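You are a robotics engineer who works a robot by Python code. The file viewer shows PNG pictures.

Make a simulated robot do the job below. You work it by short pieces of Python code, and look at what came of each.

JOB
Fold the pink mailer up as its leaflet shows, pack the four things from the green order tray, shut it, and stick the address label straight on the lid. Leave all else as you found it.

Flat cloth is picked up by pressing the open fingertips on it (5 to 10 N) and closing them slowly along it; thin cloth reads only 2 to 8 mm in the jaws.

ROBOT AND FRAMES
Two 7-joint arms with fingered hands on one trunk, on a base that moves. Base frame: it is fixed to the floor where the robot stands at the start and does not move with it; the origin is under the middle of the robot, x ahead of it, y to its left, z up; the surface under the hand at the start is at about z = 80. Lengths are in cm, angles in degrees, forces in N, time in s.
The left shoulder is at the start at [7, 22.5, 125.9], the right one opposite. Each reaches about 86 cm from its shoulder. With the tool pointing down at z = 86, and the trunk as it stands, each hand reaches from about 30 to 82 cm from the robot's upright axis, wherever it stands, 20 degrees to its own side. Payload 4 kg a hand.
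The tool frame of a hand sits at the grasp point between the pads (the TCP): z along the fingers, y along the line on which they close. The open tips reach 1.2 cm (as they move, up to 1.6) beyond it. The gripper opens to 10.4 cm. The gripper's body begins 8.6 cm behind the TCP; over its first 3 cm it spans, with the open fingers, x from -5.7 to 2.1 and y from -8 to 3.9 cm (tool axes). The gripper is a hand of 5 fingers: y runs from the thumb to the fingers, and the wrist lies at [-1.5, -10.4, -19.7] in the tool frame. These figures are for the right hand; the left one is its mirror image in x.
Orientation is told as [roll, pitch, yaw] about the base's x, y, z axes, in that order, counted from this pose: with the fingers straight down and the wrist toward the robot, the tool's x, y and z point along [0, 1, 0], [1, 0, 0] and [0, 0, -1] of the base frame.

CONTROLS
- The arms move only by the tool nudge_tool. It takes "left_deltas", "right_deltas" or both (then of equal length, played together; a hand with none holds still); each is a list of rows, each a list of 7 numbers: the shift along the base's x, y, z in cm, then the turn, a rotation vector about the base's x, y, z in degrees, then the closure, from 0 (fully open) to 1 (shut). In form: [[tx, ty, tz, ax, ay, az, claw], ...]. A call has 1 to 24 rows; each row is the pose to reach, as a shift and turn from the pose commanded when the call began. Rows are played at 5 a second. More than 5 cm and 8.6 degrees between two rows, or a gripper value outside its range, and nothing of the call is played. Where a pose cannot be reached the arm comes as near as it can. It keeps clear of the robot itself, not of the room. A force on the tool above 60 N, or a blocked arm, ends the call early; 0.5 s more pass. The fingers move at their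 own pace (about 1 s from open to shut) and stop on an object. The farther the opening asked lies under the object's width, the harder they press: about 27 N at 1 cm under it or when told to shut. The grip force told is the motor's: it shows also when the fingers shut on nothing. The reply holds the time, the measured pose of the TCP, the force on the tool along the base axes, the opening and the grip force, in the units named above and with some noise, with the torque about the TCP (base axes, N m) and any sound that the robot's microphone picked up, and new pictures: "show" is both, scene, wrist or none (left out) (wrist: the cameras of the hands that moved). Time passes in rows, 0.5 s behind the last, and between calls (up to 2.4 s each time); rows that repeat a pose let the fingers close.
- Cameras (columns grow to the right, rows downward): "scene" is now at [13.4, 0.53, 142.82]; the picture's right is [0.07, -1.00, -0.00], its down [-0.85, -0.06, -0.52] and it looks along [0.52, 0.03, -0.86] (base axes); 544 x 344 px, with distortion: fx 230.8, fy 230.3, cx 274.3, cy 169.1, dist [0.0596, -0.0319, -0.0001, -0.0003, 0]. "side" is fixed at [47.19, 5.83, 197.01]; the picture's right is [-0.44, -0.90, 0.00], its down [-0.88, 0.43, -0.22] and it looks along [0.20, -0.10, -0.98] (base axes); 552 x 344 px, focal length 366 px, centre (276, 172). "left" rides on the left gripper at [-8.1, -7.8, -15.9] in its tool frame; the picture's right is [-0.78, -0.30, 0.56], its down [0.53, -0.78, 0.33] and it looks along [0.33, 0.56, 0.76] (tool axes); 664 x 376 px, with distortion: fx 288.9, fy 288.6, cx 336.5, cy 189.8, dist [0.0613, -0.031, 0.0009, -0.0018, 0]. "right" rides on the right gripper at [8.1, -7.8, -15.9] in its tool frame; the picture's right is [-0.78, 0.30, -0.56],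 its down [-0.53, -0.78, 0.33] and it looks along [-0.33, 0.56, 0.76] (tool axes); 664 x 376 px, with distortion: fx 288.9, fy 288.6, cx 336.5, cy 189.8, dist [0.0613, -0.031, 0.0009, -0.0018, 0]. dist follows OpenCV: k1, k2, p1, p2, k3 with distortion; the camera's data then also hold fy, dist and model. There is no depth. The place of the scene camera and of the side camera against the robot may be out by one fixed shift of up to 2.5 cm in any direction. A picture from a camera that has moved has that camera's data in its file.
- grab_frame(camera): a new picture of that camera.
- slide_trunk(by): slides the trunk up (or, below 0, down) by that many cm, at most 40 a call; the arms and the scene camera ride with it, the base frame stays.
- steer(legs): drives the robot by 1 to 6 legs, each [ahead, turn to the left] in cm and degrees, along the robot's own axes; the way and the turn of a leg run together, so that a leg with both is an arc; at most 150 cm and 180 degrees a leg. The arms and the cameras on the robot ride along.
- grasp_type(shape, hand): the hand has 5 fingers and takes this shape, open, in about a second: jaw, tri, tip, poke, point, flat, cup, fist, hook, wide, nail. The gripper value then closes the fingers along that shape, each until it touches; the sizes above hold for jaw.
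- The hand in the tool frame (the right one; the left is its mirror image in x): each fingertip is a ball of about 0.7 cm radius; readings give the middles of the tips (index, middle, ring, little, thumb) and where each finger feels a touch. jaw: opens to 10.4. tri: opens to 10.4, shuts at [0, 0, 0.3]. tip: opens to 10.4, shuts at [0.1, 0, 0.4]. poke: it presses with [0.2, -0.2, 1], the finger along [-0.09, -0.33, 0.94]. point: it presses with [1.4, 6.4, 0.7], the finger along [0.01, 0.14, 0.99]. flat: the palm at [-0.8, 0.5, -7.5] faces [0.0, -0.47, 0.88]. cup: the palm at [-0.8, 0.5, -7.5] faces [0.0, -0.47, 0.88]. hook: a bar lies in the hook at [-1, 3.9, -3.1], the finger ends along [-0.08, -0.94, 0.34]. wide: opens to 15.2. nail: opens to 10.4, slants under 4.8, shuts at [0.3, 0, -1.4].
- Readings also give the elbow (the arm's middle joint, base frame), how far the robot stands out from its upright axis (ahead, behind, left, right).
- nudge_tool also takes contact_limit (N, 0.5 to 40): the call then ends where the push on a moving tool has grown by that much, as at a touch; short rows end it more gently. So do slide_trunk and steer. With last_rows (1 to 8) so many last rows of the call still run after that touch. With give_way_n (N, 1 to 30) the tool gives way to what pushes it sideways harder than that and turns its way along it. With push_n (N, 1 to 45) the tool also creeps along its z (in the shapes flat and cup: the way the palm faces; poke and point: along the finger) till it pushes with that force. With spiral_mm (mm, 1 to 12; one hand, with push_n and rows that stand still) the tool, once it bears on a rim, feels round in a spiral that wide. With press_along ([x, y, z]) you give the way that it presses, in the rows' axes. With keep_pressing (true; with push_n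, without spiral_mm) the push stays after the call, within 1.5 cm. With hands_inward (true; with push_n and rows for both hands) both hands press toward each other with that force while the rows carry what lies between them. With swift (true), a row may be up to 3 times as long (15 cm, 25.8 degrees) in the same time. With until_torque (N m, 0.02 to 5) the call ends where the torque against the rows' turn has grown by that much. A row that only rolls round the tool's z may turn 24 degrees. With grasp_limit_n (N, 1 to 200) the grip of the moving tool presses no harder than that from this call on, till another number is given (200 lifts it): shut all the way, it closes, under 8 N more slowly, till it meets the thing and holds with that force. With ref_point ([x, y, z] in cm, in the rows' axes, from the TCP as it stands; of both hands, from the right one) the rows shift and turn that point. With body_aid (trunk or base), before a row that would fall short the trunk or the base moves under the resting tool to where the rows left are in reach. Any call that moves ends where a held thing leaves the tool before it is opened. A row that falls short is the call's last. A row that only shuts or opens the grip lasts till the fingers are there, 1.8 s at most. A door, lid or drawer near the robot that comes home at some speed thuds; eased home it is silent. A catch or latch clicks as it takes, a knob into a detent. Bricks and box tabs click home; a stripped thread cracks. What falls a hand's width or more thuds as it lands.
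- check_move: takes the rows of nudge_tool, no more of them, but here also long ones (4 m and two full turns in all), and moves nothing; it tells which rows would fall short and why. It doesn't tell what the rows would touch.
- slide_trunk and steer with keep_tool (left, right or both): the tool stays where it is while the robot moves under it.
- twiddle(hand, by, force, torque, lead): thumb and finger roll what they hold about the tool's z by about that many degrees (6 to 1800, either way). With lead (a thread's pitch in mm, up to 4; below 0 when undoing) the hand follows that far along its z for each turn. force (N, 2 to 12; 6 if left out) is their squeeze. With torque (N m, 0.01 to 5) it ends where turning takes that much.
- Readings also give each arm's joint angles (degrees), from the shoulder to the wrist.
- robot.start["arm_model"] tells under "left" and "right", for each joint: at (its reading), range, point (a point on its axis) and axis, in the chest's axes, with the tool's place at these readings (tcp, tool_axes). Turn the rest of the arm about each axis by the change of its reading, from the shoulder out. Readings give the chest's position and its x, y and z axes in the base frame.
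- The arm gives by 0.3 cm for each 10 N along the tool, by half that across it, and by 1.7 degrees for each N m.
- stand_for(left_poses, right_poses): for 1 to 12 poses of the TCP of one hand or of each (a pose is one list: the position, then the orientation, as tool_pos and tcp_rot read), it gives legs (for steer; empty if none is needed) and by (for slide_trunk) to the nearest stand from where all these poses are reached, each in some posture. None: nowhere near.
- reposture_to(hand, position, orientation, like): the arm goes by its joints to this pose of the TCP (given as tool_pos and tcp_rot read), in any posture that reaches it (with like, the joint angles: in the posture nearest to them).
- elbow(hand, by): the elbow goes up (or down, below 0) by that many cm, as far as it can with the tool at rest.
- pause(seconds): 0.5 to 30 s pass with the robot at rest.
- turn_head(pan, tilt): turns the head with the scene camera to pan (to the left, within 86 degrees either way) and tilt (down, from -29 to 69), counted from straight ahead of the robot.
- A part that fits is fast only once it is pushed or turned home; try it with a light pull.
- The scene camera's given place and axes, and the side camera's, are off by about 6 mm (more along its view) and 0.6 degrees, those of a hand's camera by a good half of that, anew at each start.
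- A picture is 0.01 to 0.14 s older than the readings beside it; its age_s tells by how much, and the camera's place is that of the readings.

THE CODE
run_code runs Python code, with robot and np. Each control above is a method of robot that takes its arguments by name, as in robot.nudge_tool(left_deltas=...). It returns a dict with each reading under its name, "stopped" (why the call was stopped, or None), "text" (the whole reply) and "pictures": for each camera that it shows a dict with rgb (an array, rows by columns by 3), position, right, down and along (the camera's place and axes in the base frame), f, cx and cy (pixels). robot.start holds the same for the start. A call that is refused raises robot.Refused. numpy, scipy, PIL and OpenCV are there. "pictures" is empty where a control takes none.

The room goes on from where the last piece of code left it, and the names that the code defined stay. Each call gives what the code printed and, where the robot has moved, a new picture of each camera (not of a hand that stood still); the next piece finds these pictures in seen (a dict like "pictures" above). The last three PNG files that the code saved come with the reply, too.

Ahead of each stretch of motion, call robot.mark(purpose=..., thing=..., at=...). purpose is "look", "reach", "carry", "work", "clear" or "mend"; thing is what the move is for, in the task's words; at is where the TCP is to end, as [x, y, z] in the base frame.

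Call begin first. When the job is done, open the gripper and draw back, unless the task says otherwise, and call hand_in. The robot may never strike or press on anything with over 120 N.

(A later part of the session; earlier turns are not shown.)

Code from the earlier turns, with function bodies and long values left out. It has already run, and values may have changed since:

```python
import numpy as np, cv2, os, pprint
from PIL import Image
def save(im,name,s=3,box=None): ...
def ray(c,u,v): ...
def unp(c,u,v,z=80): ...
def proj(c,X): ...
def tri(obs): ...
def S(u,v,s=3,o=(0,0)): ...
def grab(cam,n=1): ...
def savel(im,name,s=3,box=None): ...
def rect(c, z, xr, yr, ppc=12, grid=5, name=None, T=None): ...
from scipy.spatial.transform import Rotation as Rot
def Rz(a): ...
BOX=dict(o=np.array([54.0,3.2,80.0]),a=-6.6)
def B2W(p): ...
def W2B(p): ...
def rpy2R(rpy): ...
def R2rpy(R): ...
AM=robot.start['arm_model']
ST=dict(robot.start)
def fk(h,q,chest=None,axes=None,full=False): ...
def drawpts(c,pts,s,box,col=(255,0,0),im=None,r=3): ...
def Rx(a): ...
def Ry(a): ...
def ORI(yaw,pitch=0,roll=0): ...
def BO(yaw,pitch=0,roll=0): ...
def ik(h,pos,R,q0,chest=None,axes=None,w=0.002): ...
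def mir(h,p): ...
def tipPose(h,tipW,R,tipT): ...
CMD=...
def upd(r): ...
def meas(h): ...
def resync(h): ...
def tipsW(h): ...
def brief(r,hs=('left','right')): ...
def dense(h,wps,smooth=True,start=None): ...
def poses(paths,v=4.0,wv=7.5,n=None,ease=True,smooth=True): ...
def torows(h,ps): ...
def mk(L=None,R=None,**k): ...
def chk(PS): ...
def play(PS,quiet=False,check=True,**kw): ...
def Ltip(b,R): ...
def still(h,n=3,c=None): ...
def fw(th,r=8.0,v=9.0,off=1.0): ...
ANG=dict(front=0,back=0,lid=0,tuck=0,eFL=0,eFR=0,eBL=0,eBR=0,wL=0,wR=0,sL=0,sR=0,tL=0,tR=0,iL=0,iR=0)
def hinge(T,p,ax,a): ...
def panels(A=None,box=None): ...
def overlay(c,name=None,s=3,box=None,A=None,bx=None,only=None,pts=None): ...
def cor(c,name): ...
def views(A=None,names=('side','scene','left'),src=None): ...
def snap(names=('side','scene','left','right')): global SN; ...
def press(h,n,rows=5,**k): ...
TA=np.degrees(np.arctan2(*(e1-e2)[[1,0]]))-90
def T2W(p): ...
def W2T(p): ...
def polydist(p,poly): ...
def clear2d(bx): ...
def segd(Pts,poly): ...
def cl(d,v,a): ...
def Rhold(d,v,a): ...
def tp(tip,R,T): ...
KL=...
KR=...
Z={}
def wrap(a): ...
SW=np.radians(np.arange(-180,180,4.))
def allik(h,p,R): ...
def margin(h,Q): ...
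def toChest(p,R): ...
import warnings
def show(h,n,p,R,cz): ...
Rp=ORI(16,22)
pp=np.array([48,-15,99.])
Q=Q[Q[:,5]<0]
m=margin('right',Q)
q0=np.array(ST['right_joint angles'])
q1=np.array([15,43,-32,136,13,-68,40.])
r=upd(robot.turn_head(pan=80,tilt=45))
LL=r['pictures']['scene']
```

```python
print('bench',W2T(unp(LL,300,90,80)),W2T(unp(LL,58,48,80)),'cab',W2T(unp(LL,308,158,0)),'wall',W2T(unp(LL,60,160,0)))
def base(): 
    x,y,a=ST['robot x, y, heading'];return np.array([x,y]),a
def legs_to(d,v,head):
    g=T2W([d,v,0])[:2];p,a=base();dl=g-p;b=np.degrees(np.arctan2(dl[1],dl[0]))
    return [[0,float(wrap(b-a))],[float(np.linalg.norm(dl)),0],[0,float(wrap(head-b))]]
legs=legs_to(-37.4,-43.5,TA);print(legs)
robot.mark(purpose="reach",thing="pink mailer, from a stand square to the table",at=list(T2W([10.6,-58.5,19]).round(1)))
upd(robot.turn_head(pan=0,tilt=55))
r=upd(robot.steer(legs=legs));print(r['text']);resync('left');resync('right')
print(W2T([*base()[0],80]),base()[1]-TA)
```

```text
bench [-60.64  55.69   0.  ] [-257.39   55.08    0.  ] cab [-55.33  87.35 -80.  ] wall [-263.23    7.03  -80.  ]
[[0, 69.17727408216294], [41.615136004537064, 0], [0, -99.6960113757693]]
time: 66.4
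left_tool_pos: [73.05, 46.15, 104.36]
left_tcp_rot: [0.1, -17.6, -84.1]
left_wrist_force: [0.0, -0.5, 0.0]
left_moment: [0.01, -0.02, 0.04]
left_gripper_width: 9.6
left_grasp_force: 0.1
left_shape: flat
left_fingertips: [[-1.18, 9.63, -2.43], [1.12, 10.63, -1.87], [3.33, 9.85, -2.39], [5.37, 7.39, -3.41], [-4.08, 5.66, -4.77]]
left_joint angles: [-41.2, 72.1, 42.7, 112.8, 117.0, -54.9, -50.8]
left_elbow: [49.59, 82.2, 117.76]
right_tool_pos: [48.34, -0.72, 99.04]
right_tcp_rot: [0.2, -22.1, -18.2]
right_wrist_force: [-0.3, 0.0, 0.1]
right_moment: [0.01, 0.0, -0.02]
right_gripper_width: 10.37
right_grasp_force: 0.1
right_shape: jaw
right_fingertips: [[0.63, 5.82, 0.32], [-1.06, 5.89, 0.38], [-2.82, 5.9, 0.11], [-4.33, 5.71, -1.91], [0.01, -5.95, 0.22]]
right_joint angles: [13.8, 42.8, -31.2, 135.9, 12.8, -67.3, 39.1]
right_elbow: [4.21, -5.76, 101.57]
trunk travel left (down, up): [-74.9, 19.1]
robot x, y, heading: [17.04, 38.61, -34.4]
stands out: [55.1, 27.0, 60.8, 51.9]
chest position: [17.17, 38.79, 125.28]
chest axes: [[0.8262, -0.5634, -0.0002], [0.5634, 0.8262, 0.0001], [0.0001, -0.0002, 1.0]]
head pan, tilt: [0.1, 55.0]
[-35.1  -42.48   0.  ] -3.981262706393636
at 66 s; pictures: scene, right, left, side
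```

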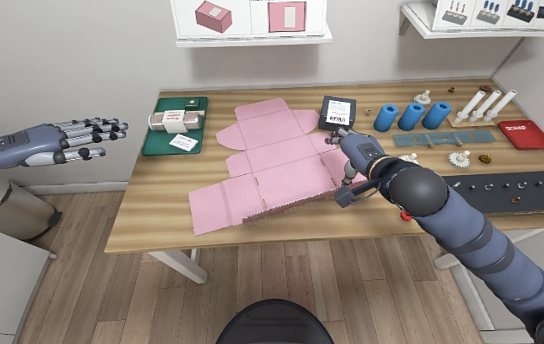

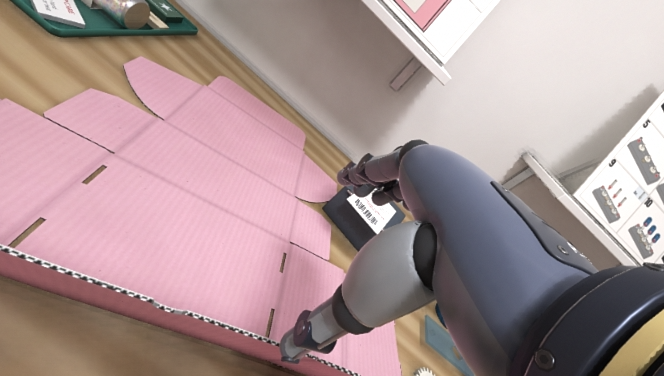

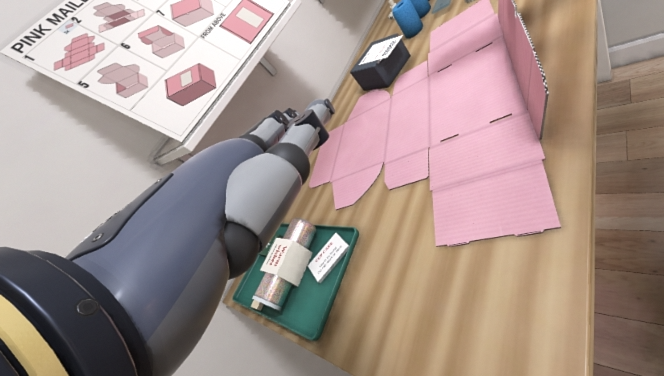

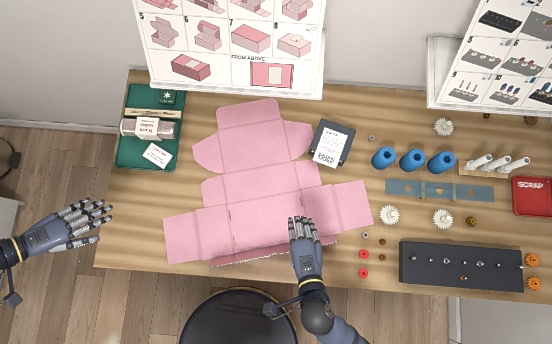

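```python
snap()
def cor(c,name):
    c=dict(c);a=base()[1]
    d={'side':np.array([.45,-.7,0]),'scene':Rz(a)@[.4,-.2,0],'left':np.zeros(3),'right':np.zeros(3)}[name]
    c['position']=c['position']+d;return c
im1=overlay(cor(SN['scene'],'scene'),s=4,box=(130,70,430,260))
im2=overlay(SN['right'],s=2);im3=overlay(SN['left'],s=2)
Image.fromarray(im1).save('a.png');Image.fromarray(np.vstack([im2,im3])).save('b.png')
savel(cv2.warpPerspective(cv2.resize(SN['left']['rgb'],None,fx=4,fy=4,interpolation=cv2.INTER_LANCZOS4),cv2.getPerspectiveTransform(np.float32([[0,52],[135,-45],[310,-15],[172,140]])*4,np.float32([[0,0],[1400,0],[1400,1000],[0,1000]])),(1400,1000)),'c.png',1)
```

```text
at 66 s; pictures: a.png, b.png, c.png
```

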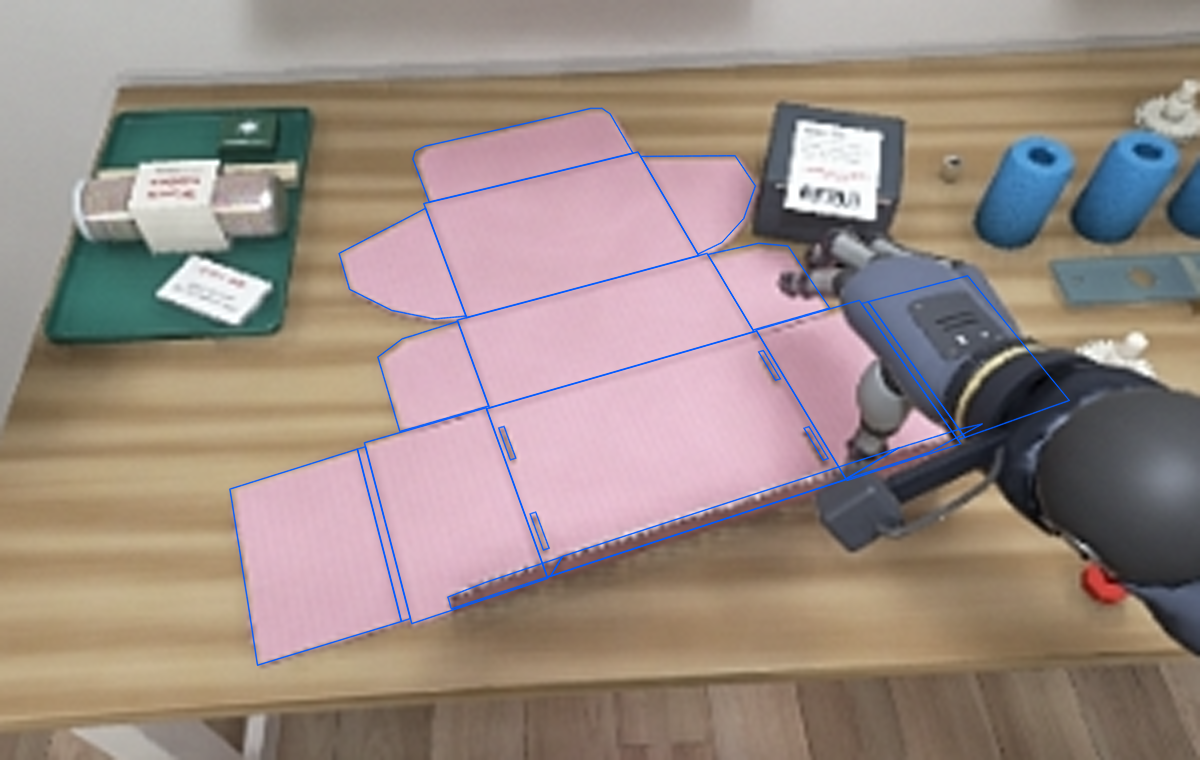

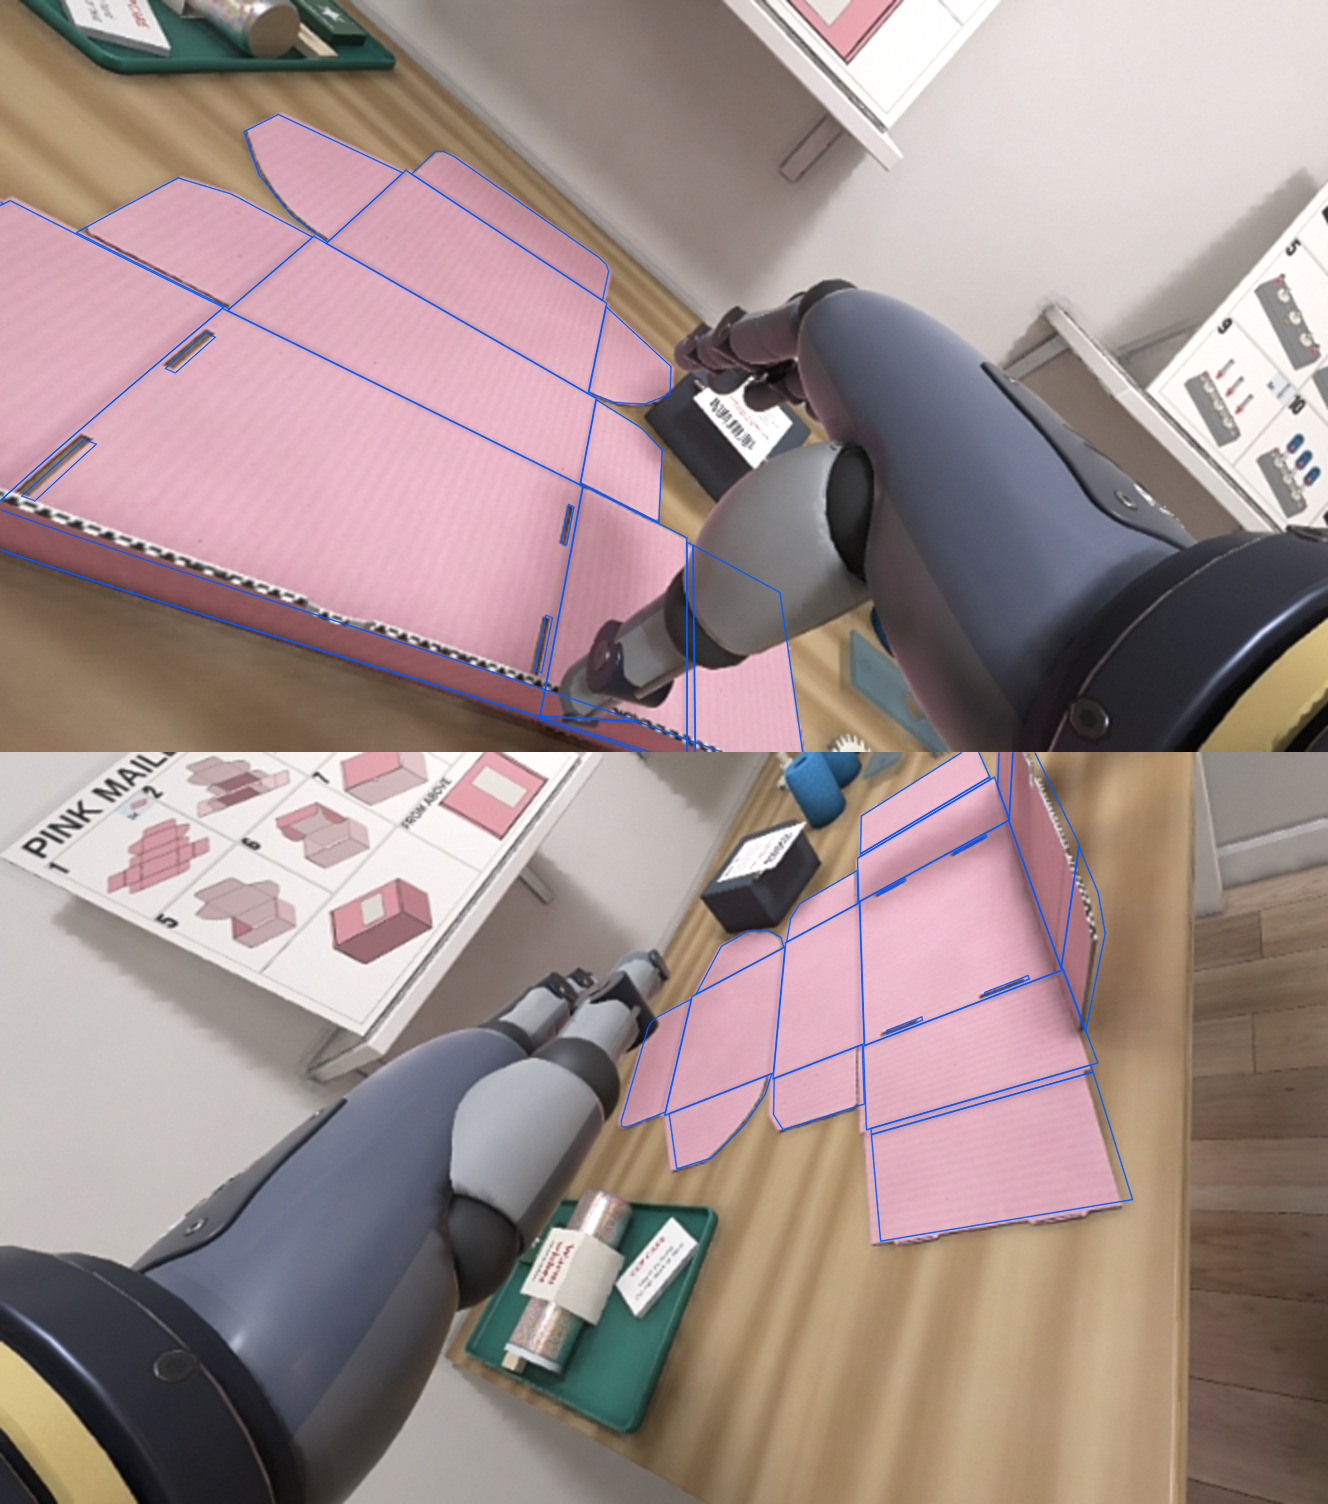

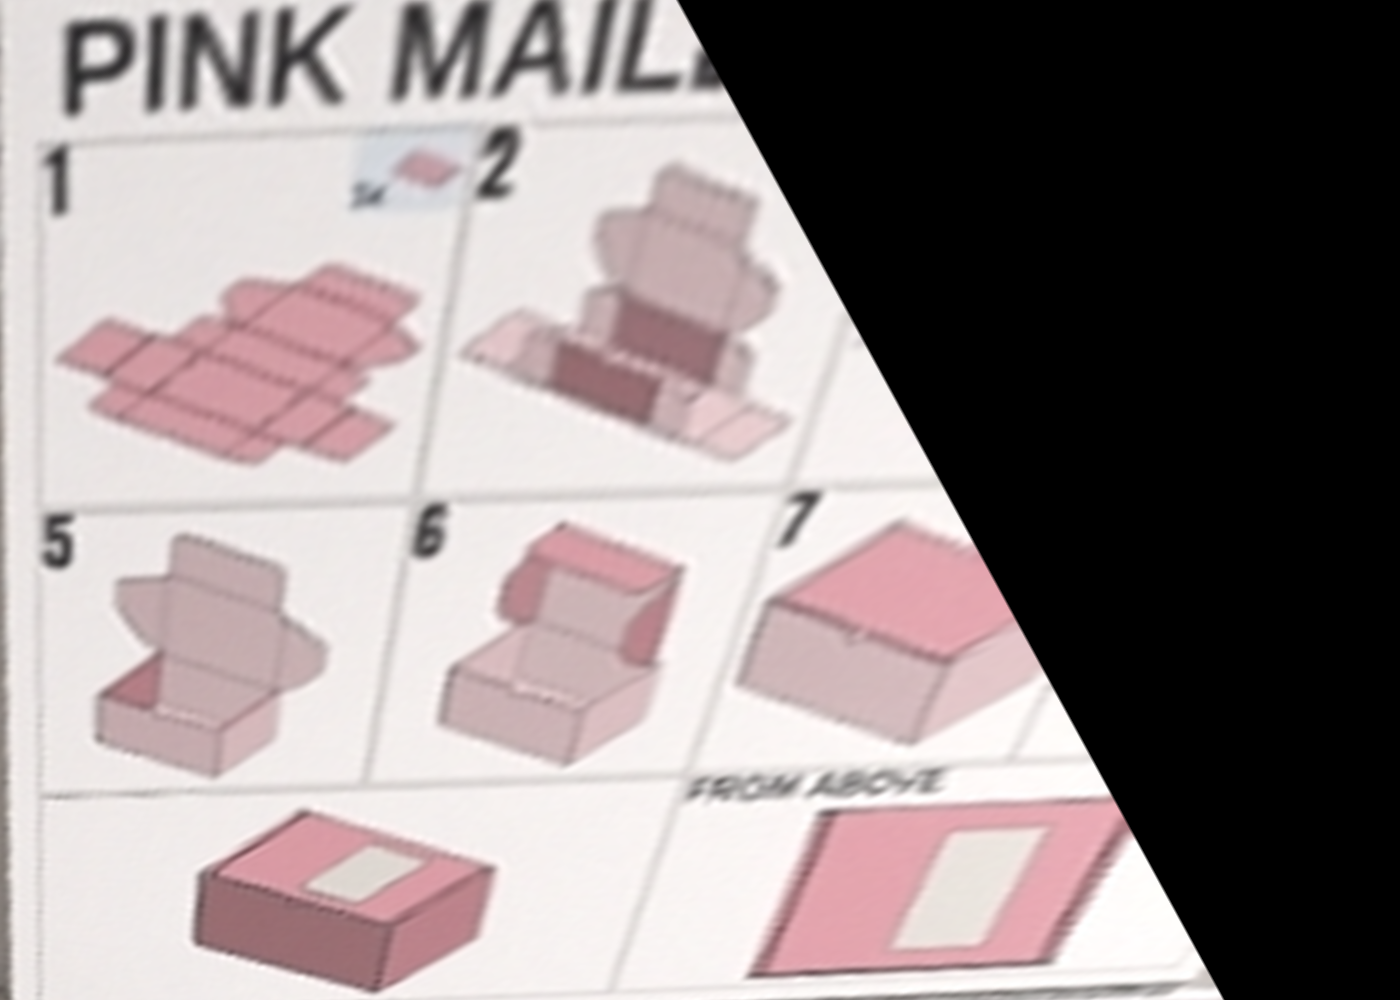

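```python
BOX['o'][2]=80.15
def fwp(th,r,v,off=0.12):
    t=np.radians(th);return np.array([-7.9,v,0.1])+r*np.array([-np.cos(t),0,np.sin(t)])+off*np.array([-np.sin(t),0,-np.cos(t)])
def bxT(d,v,a): return dict(o=T2W([d,v,0.15]),a=a)
def inB(bx,p,R): return (bx['o']+Rz(bx['a'])@np.array(p,float),Rz(bx['a'])@R)
gv=0.0
Wp=[inB(BOX,fwp(73,15,-4),ORI(0,19))+(0.3,),inB(BOX,fwp(73,11.5,gv),ORI(0,17))+(0.45,),inB(BOX,fwp(73,6.3,gv),ORI(0,17))+(0.55,)]
way=[(18.4,-50.3,-15.3),(18.2,-47.8,-19.5),(17,-46,-23),(14,-44.5,-26.5),(10,-43.5,-30),(5.1,-43.5,TA)]
ths=[75,78,81,84,87,89]
Wc=[inB(bxT(*x),fwp(t,6.3,gv)+[0,0,.15],ORI(0,90-t))+(1,) for x,t in zip(way,ths)]
Rr=Rx(7);pv=np.array([0,-13,0])
Wt=[inB(bxT(*way[-1]),Rr@(fwp(89,6.3,gv)-pv)+pv+[0,0,.2],Rr@ORI(0,1))+(1,)]
PS=mk(R=Wp+Wc+Wt);chk(PS)
for p,R,c in Wp+Wc+Wt:
    pc,Rc=toChest(p,R);Q=allik('right',pc,Rc);print(pc.round(0),'wrist',(pc+Rc@[-1.5,-10.4,-19.7]).round(0),len(Q),margin('right',Q).max().round() if len(Q) else None)
```

```text
13 rows: every row is in reach
[ 44. -15. -31.] wrist [ 29. -22. -15.] 38 6.0
[ 43. -11. -34.] wrist [ 29. -17. -18.] 39 10.0
[ 45. -10. -39.] wrist [ 30. -17. -23.] 40 19.0
[ 45.  -8. -39.] wrist [ 31. -14. -22.] 40 21.0
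[ 45.  -4. -39.] wrist [ 31.  -9. -22.] 41 23.0
[ 43.  -2. -39.] wrist [ 31.  -6. -21.] 55 24.0
[ 41.  -0. -39.] wrist [ 28.  -3. -20.] 68 23.0
[ 37.   1. -39.] wrist [ 25.  -1. -19.] 80 21.0
[ 32.   1. -39.] wrist [ 21.  -1. -19.] 84 16.0
[ 32.   0. -37.] wrist [ 22.  -5. -18.] 80 11.0
at 66 s; pictures: scene, side
```

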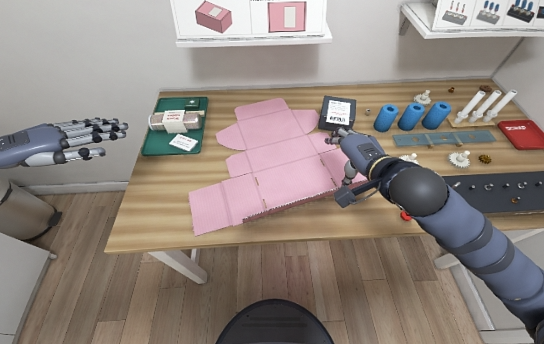

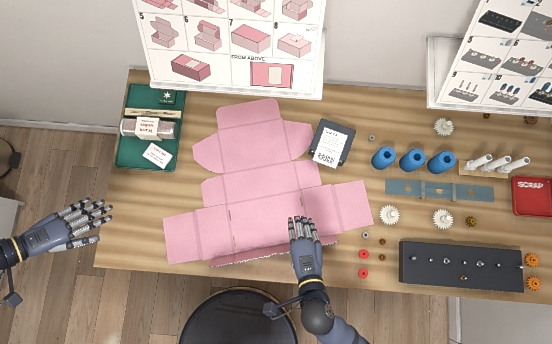

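```python
robot.mark(purpose="reach",thing="front wall of the pink mailer",at=list(Wp[-1][0].round(1)))
r=play(mk(R=Wp,v=3.5))
def grip(h,c,n=2,**k):
    r=upd(robot.nudge_tool(**{h+'_deltas':still(h,n,c)},**k));CMD[h][2]=c;brief(r,[h]);return r
grip('right',1,1,grasp_limit_n=16);print(ST['right_fingertips'])
snap();views(src=SN,names=('side','right'))
```

```text
7 rows: every row is in reach
 > right joints allow a turn about the tool's z of: [70.0, -290.0]
right pos [48.32, 5.39, 86.11] B [-9.9  0.   6. ] rot [-0.2, -17.1, -14.6] F [1.0, 0.1, -0.1] w 4.7 g 0.0 q [3, 34, -41, 124, -2, -56, 38]
 > left_mean force: [0.12, 0.07, 0.01]
 > right_mean force: [0.07, 0.04, 0.16]
 > right_touch: [-, [-1.17, -0.2, 0.41], [-2.64, -0.22, 0.1], -, [0.01, -0.48, 0.25]]
 > right joints allow a turn about the tool's z of: [70.0, -290.0]
right pos [48.23, 5.46, 86.16] B [-10.    0.1   6. ] rot [-0.2, -17.1, -14.6] F [-0.3, 1.1, 0.7] w 0.0 g 12.1 q [3, 34, -41, 124, -2, -56, 38]
[[0.53, 0.48, 0.42], [-1.08, 0.53, 0.37], [-2.66, 0.36, 0.03], [-4.3, 0.59, -1.2], [0.05, -1.26, 0.34]]
at 71 s; pictures: scene, right, side, a.png, b.png
```

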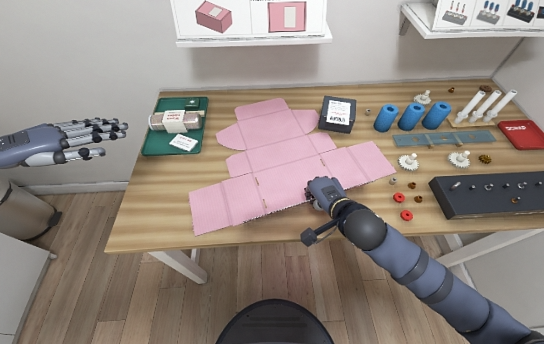

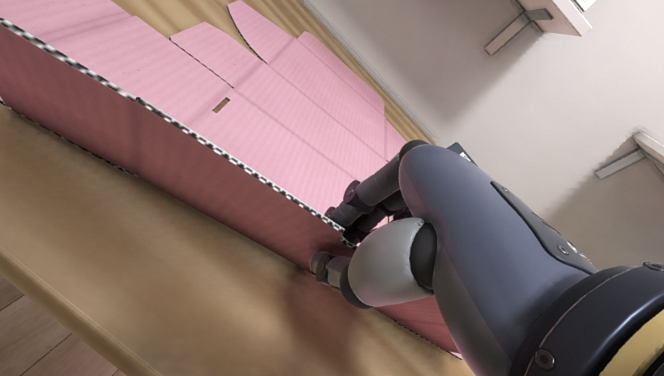

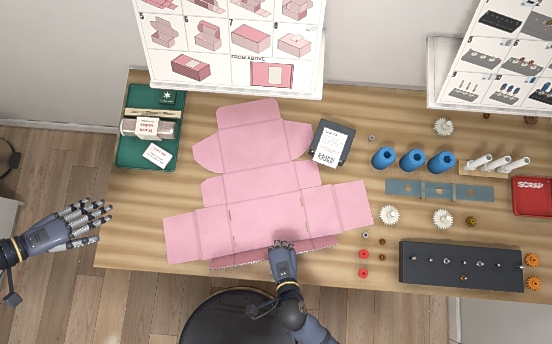

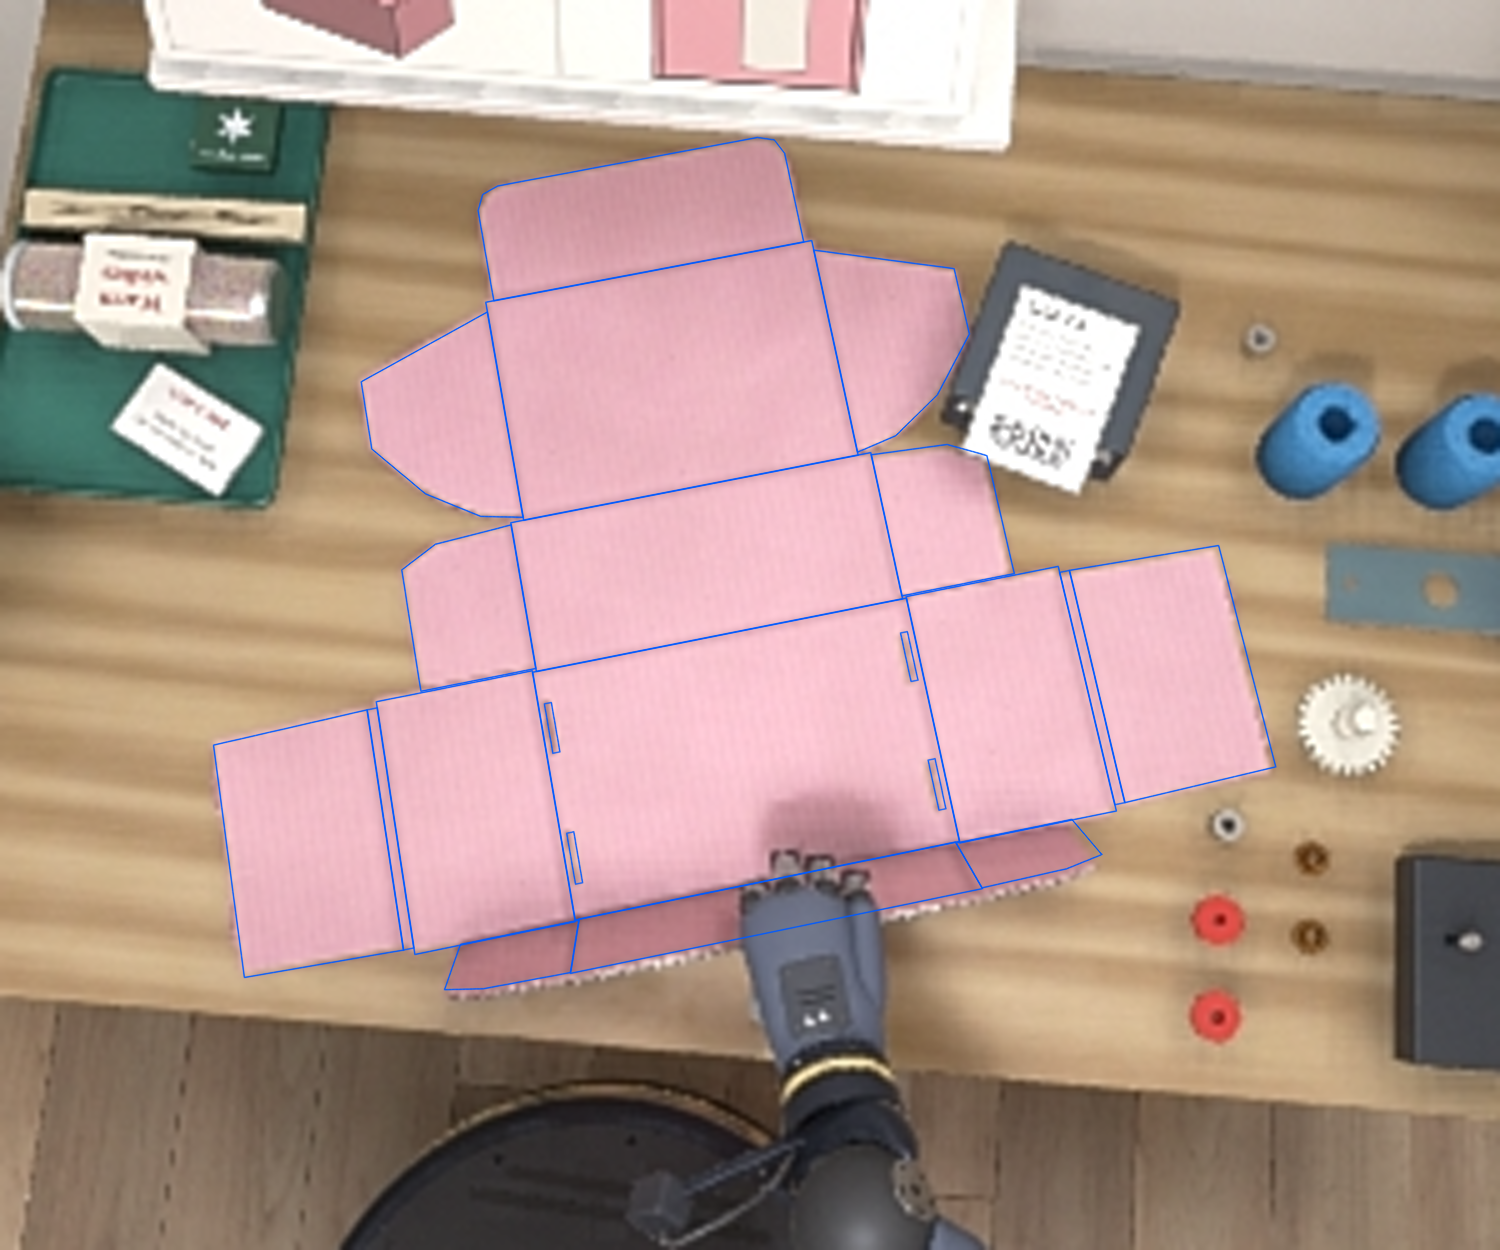

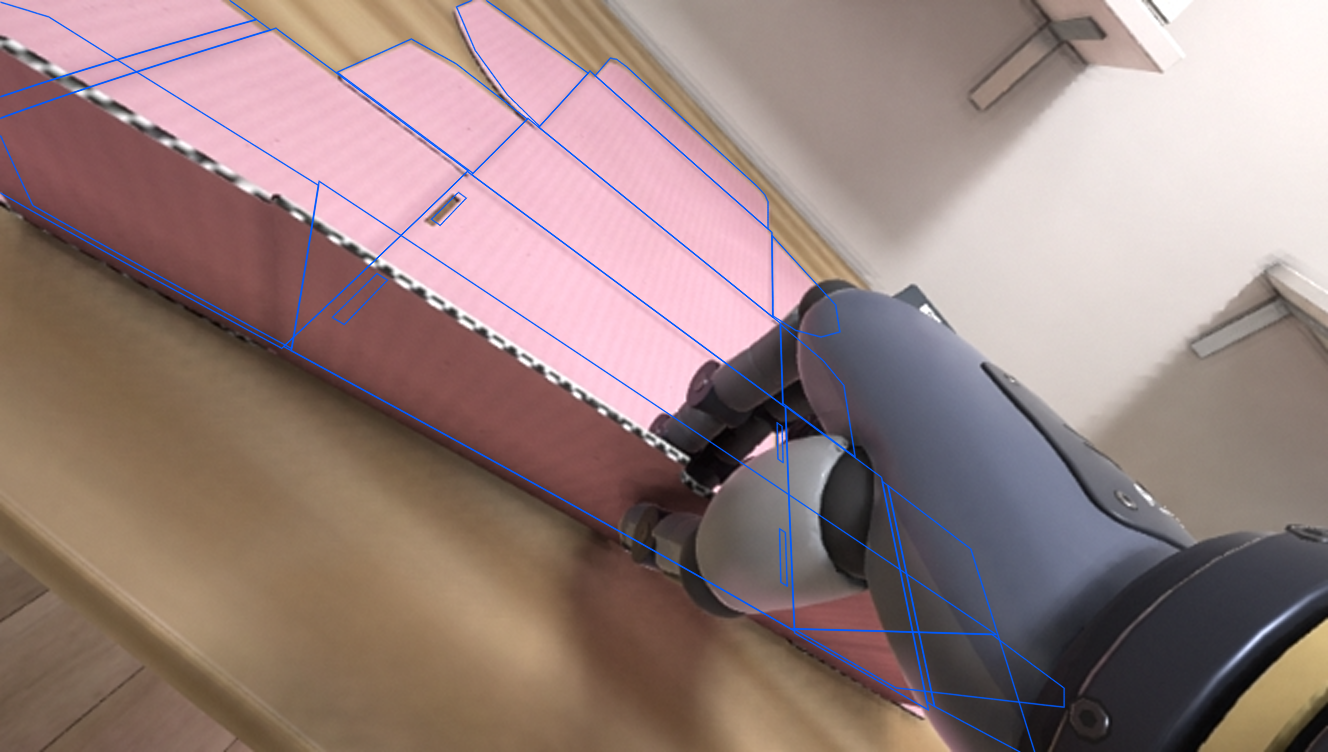

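```python
Wc=[inB(bxT(*x),fwp(t,6.3,gv,-0.25)+[0,0,.1],ORI(0,90-t))+(1,) for x,t in zip(way,[72,73,75,78,80,82])]
robot.mark(purpose="carry",thing="pink mailer, square to the table edge",at=list(Wc[-1][0].round(1)))
r=play(mk(R=Wc[:3],v=1.4,wv=2.5))
BOX.update(bxT(*way[2]))
snap();views(src=SN,names=('side',))
```

```text
8 rows: every row is in reach
 > right_touch: [[0.66, 0.04, 0.5], [-1.17, -0.06, 0.26], [-2.7, -0.19, 0.0], -, [-0.01, -0.4, 0.23]]
 > right joints allow a turn about the tool's z of: [40.0, -290.0]
right pos [51.52, 12.92, 86.43] B [-8.7  8.1  6.3] rot [0.2, -14.9, -23.0] F [0.6, -0.4, -0.9] w 0.0 g 16.2 q [4, 16, -48, 121, -19, -72, 42]
at 73 s; pictures: scene, right, side, a.png
```

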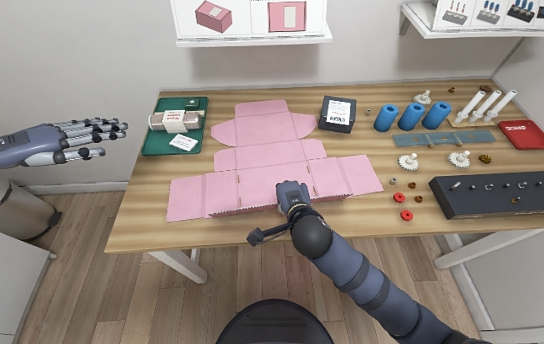

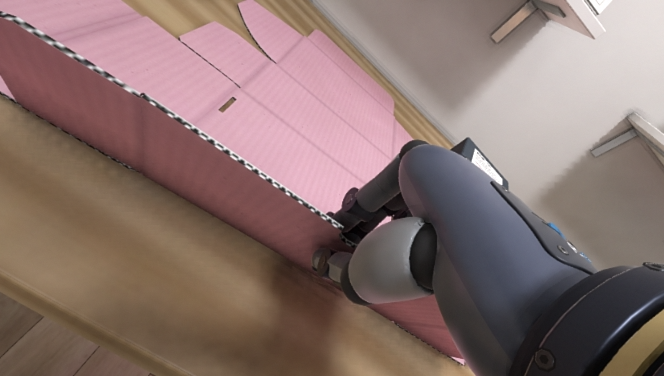

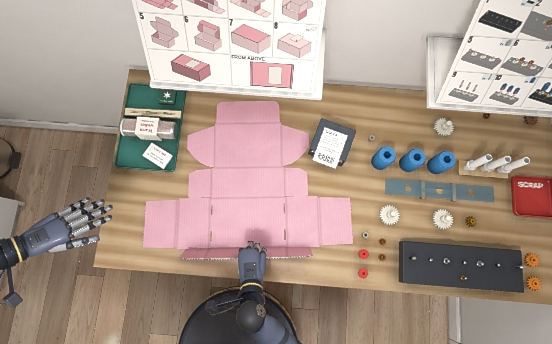

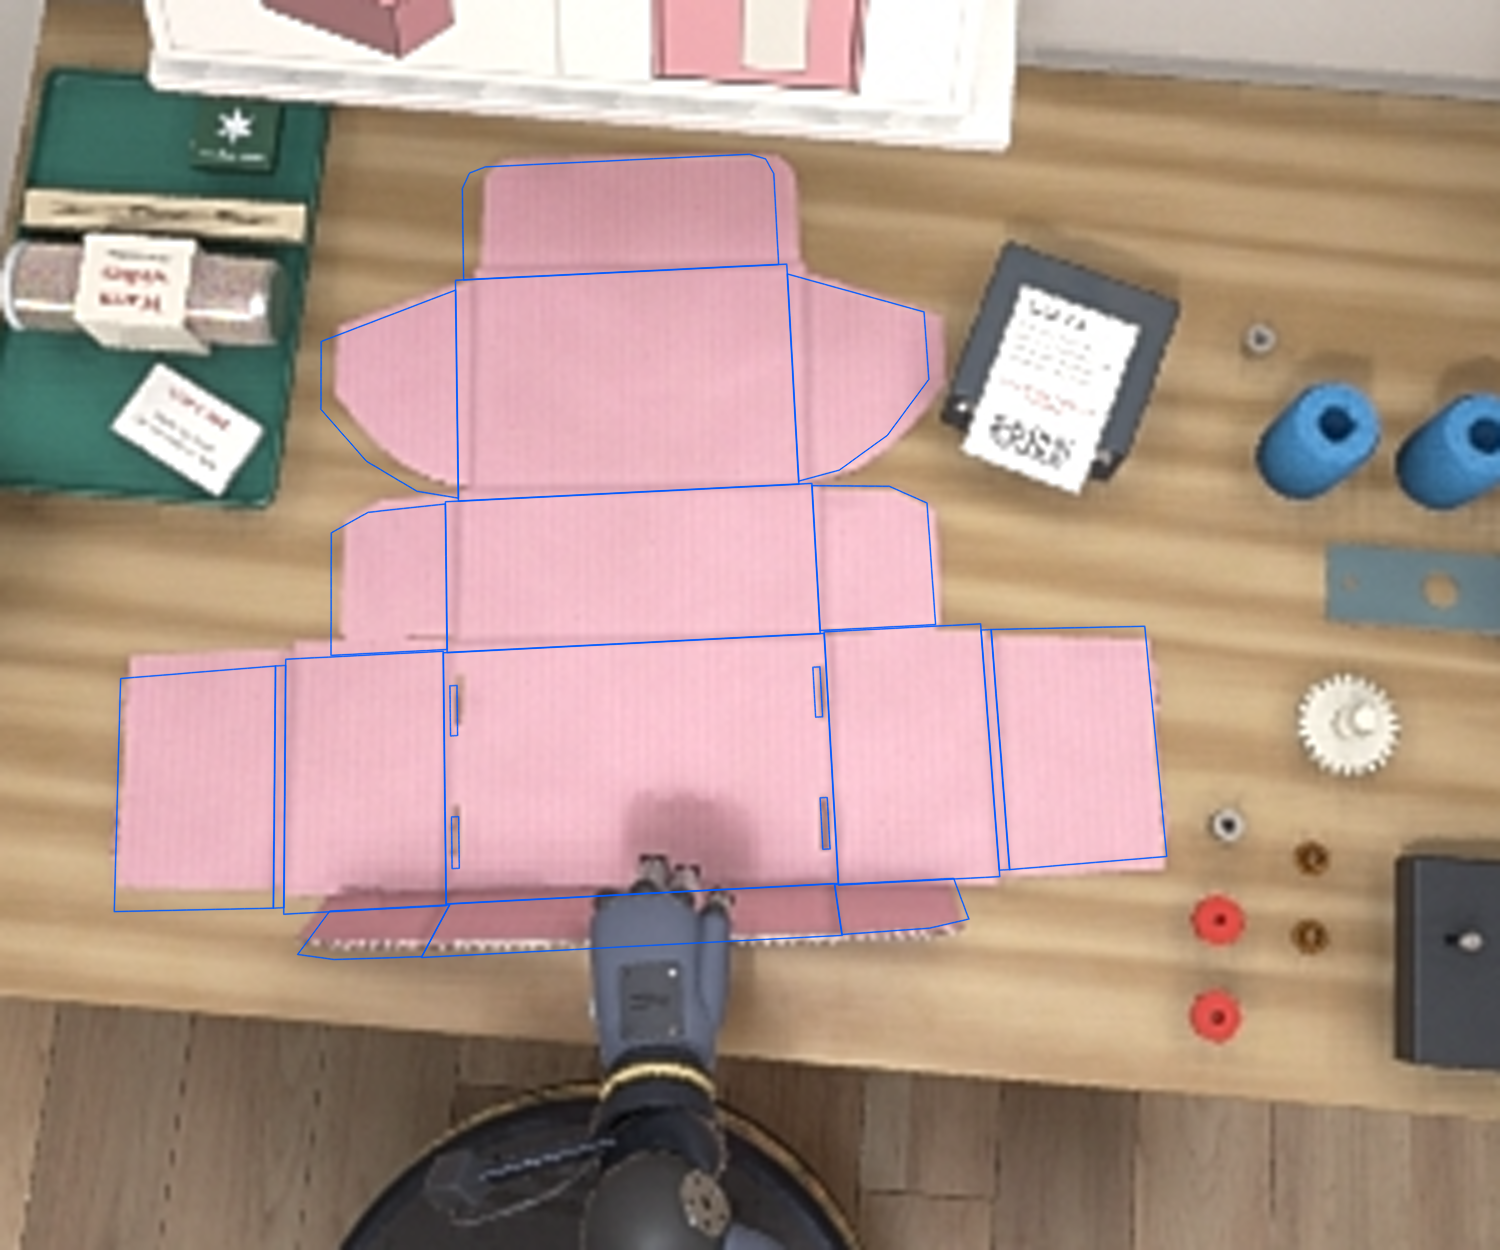

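```python
Wc2=[inB(bxT(x[0]-.3,x[1],x[2]),fwp(t,6.3,gv,-0.25)+[0,0,.1],ORI(1.5,90-t))+(1,) for x,t in zip(way[3:],[78,80,82])]
r=play(mk(R=Wc2,v=2.0,wv=2.5))
BOX.update(bxT(*way[-1]));ANG['front']=80
snap();views(src=SN,names=('side','scene','left'))
```

```text
8 rows: every row is in reach
 > right_touch: [[0.65, -0.03, 0.54], [-1.03, -0.12, 0.32], [-2.72, -0.21, 0.09], -, [-0.03, -0.41, 0.24]]
 > right joints allow a turn about the tool's z of: [30.0, -310.0]
right pos [43.54, 22.09, 86.51] B [-20.4   5.4   6.4] rot [0.0, -7.9, -29.0] F [-0.3, -0.5, -0.5] w 0.0 g 16.0 q [-8, 9, -59, 128, -37, -86, 46]
at 75 s; pictures: scene, right, side, a.png, b.png, c.png
```

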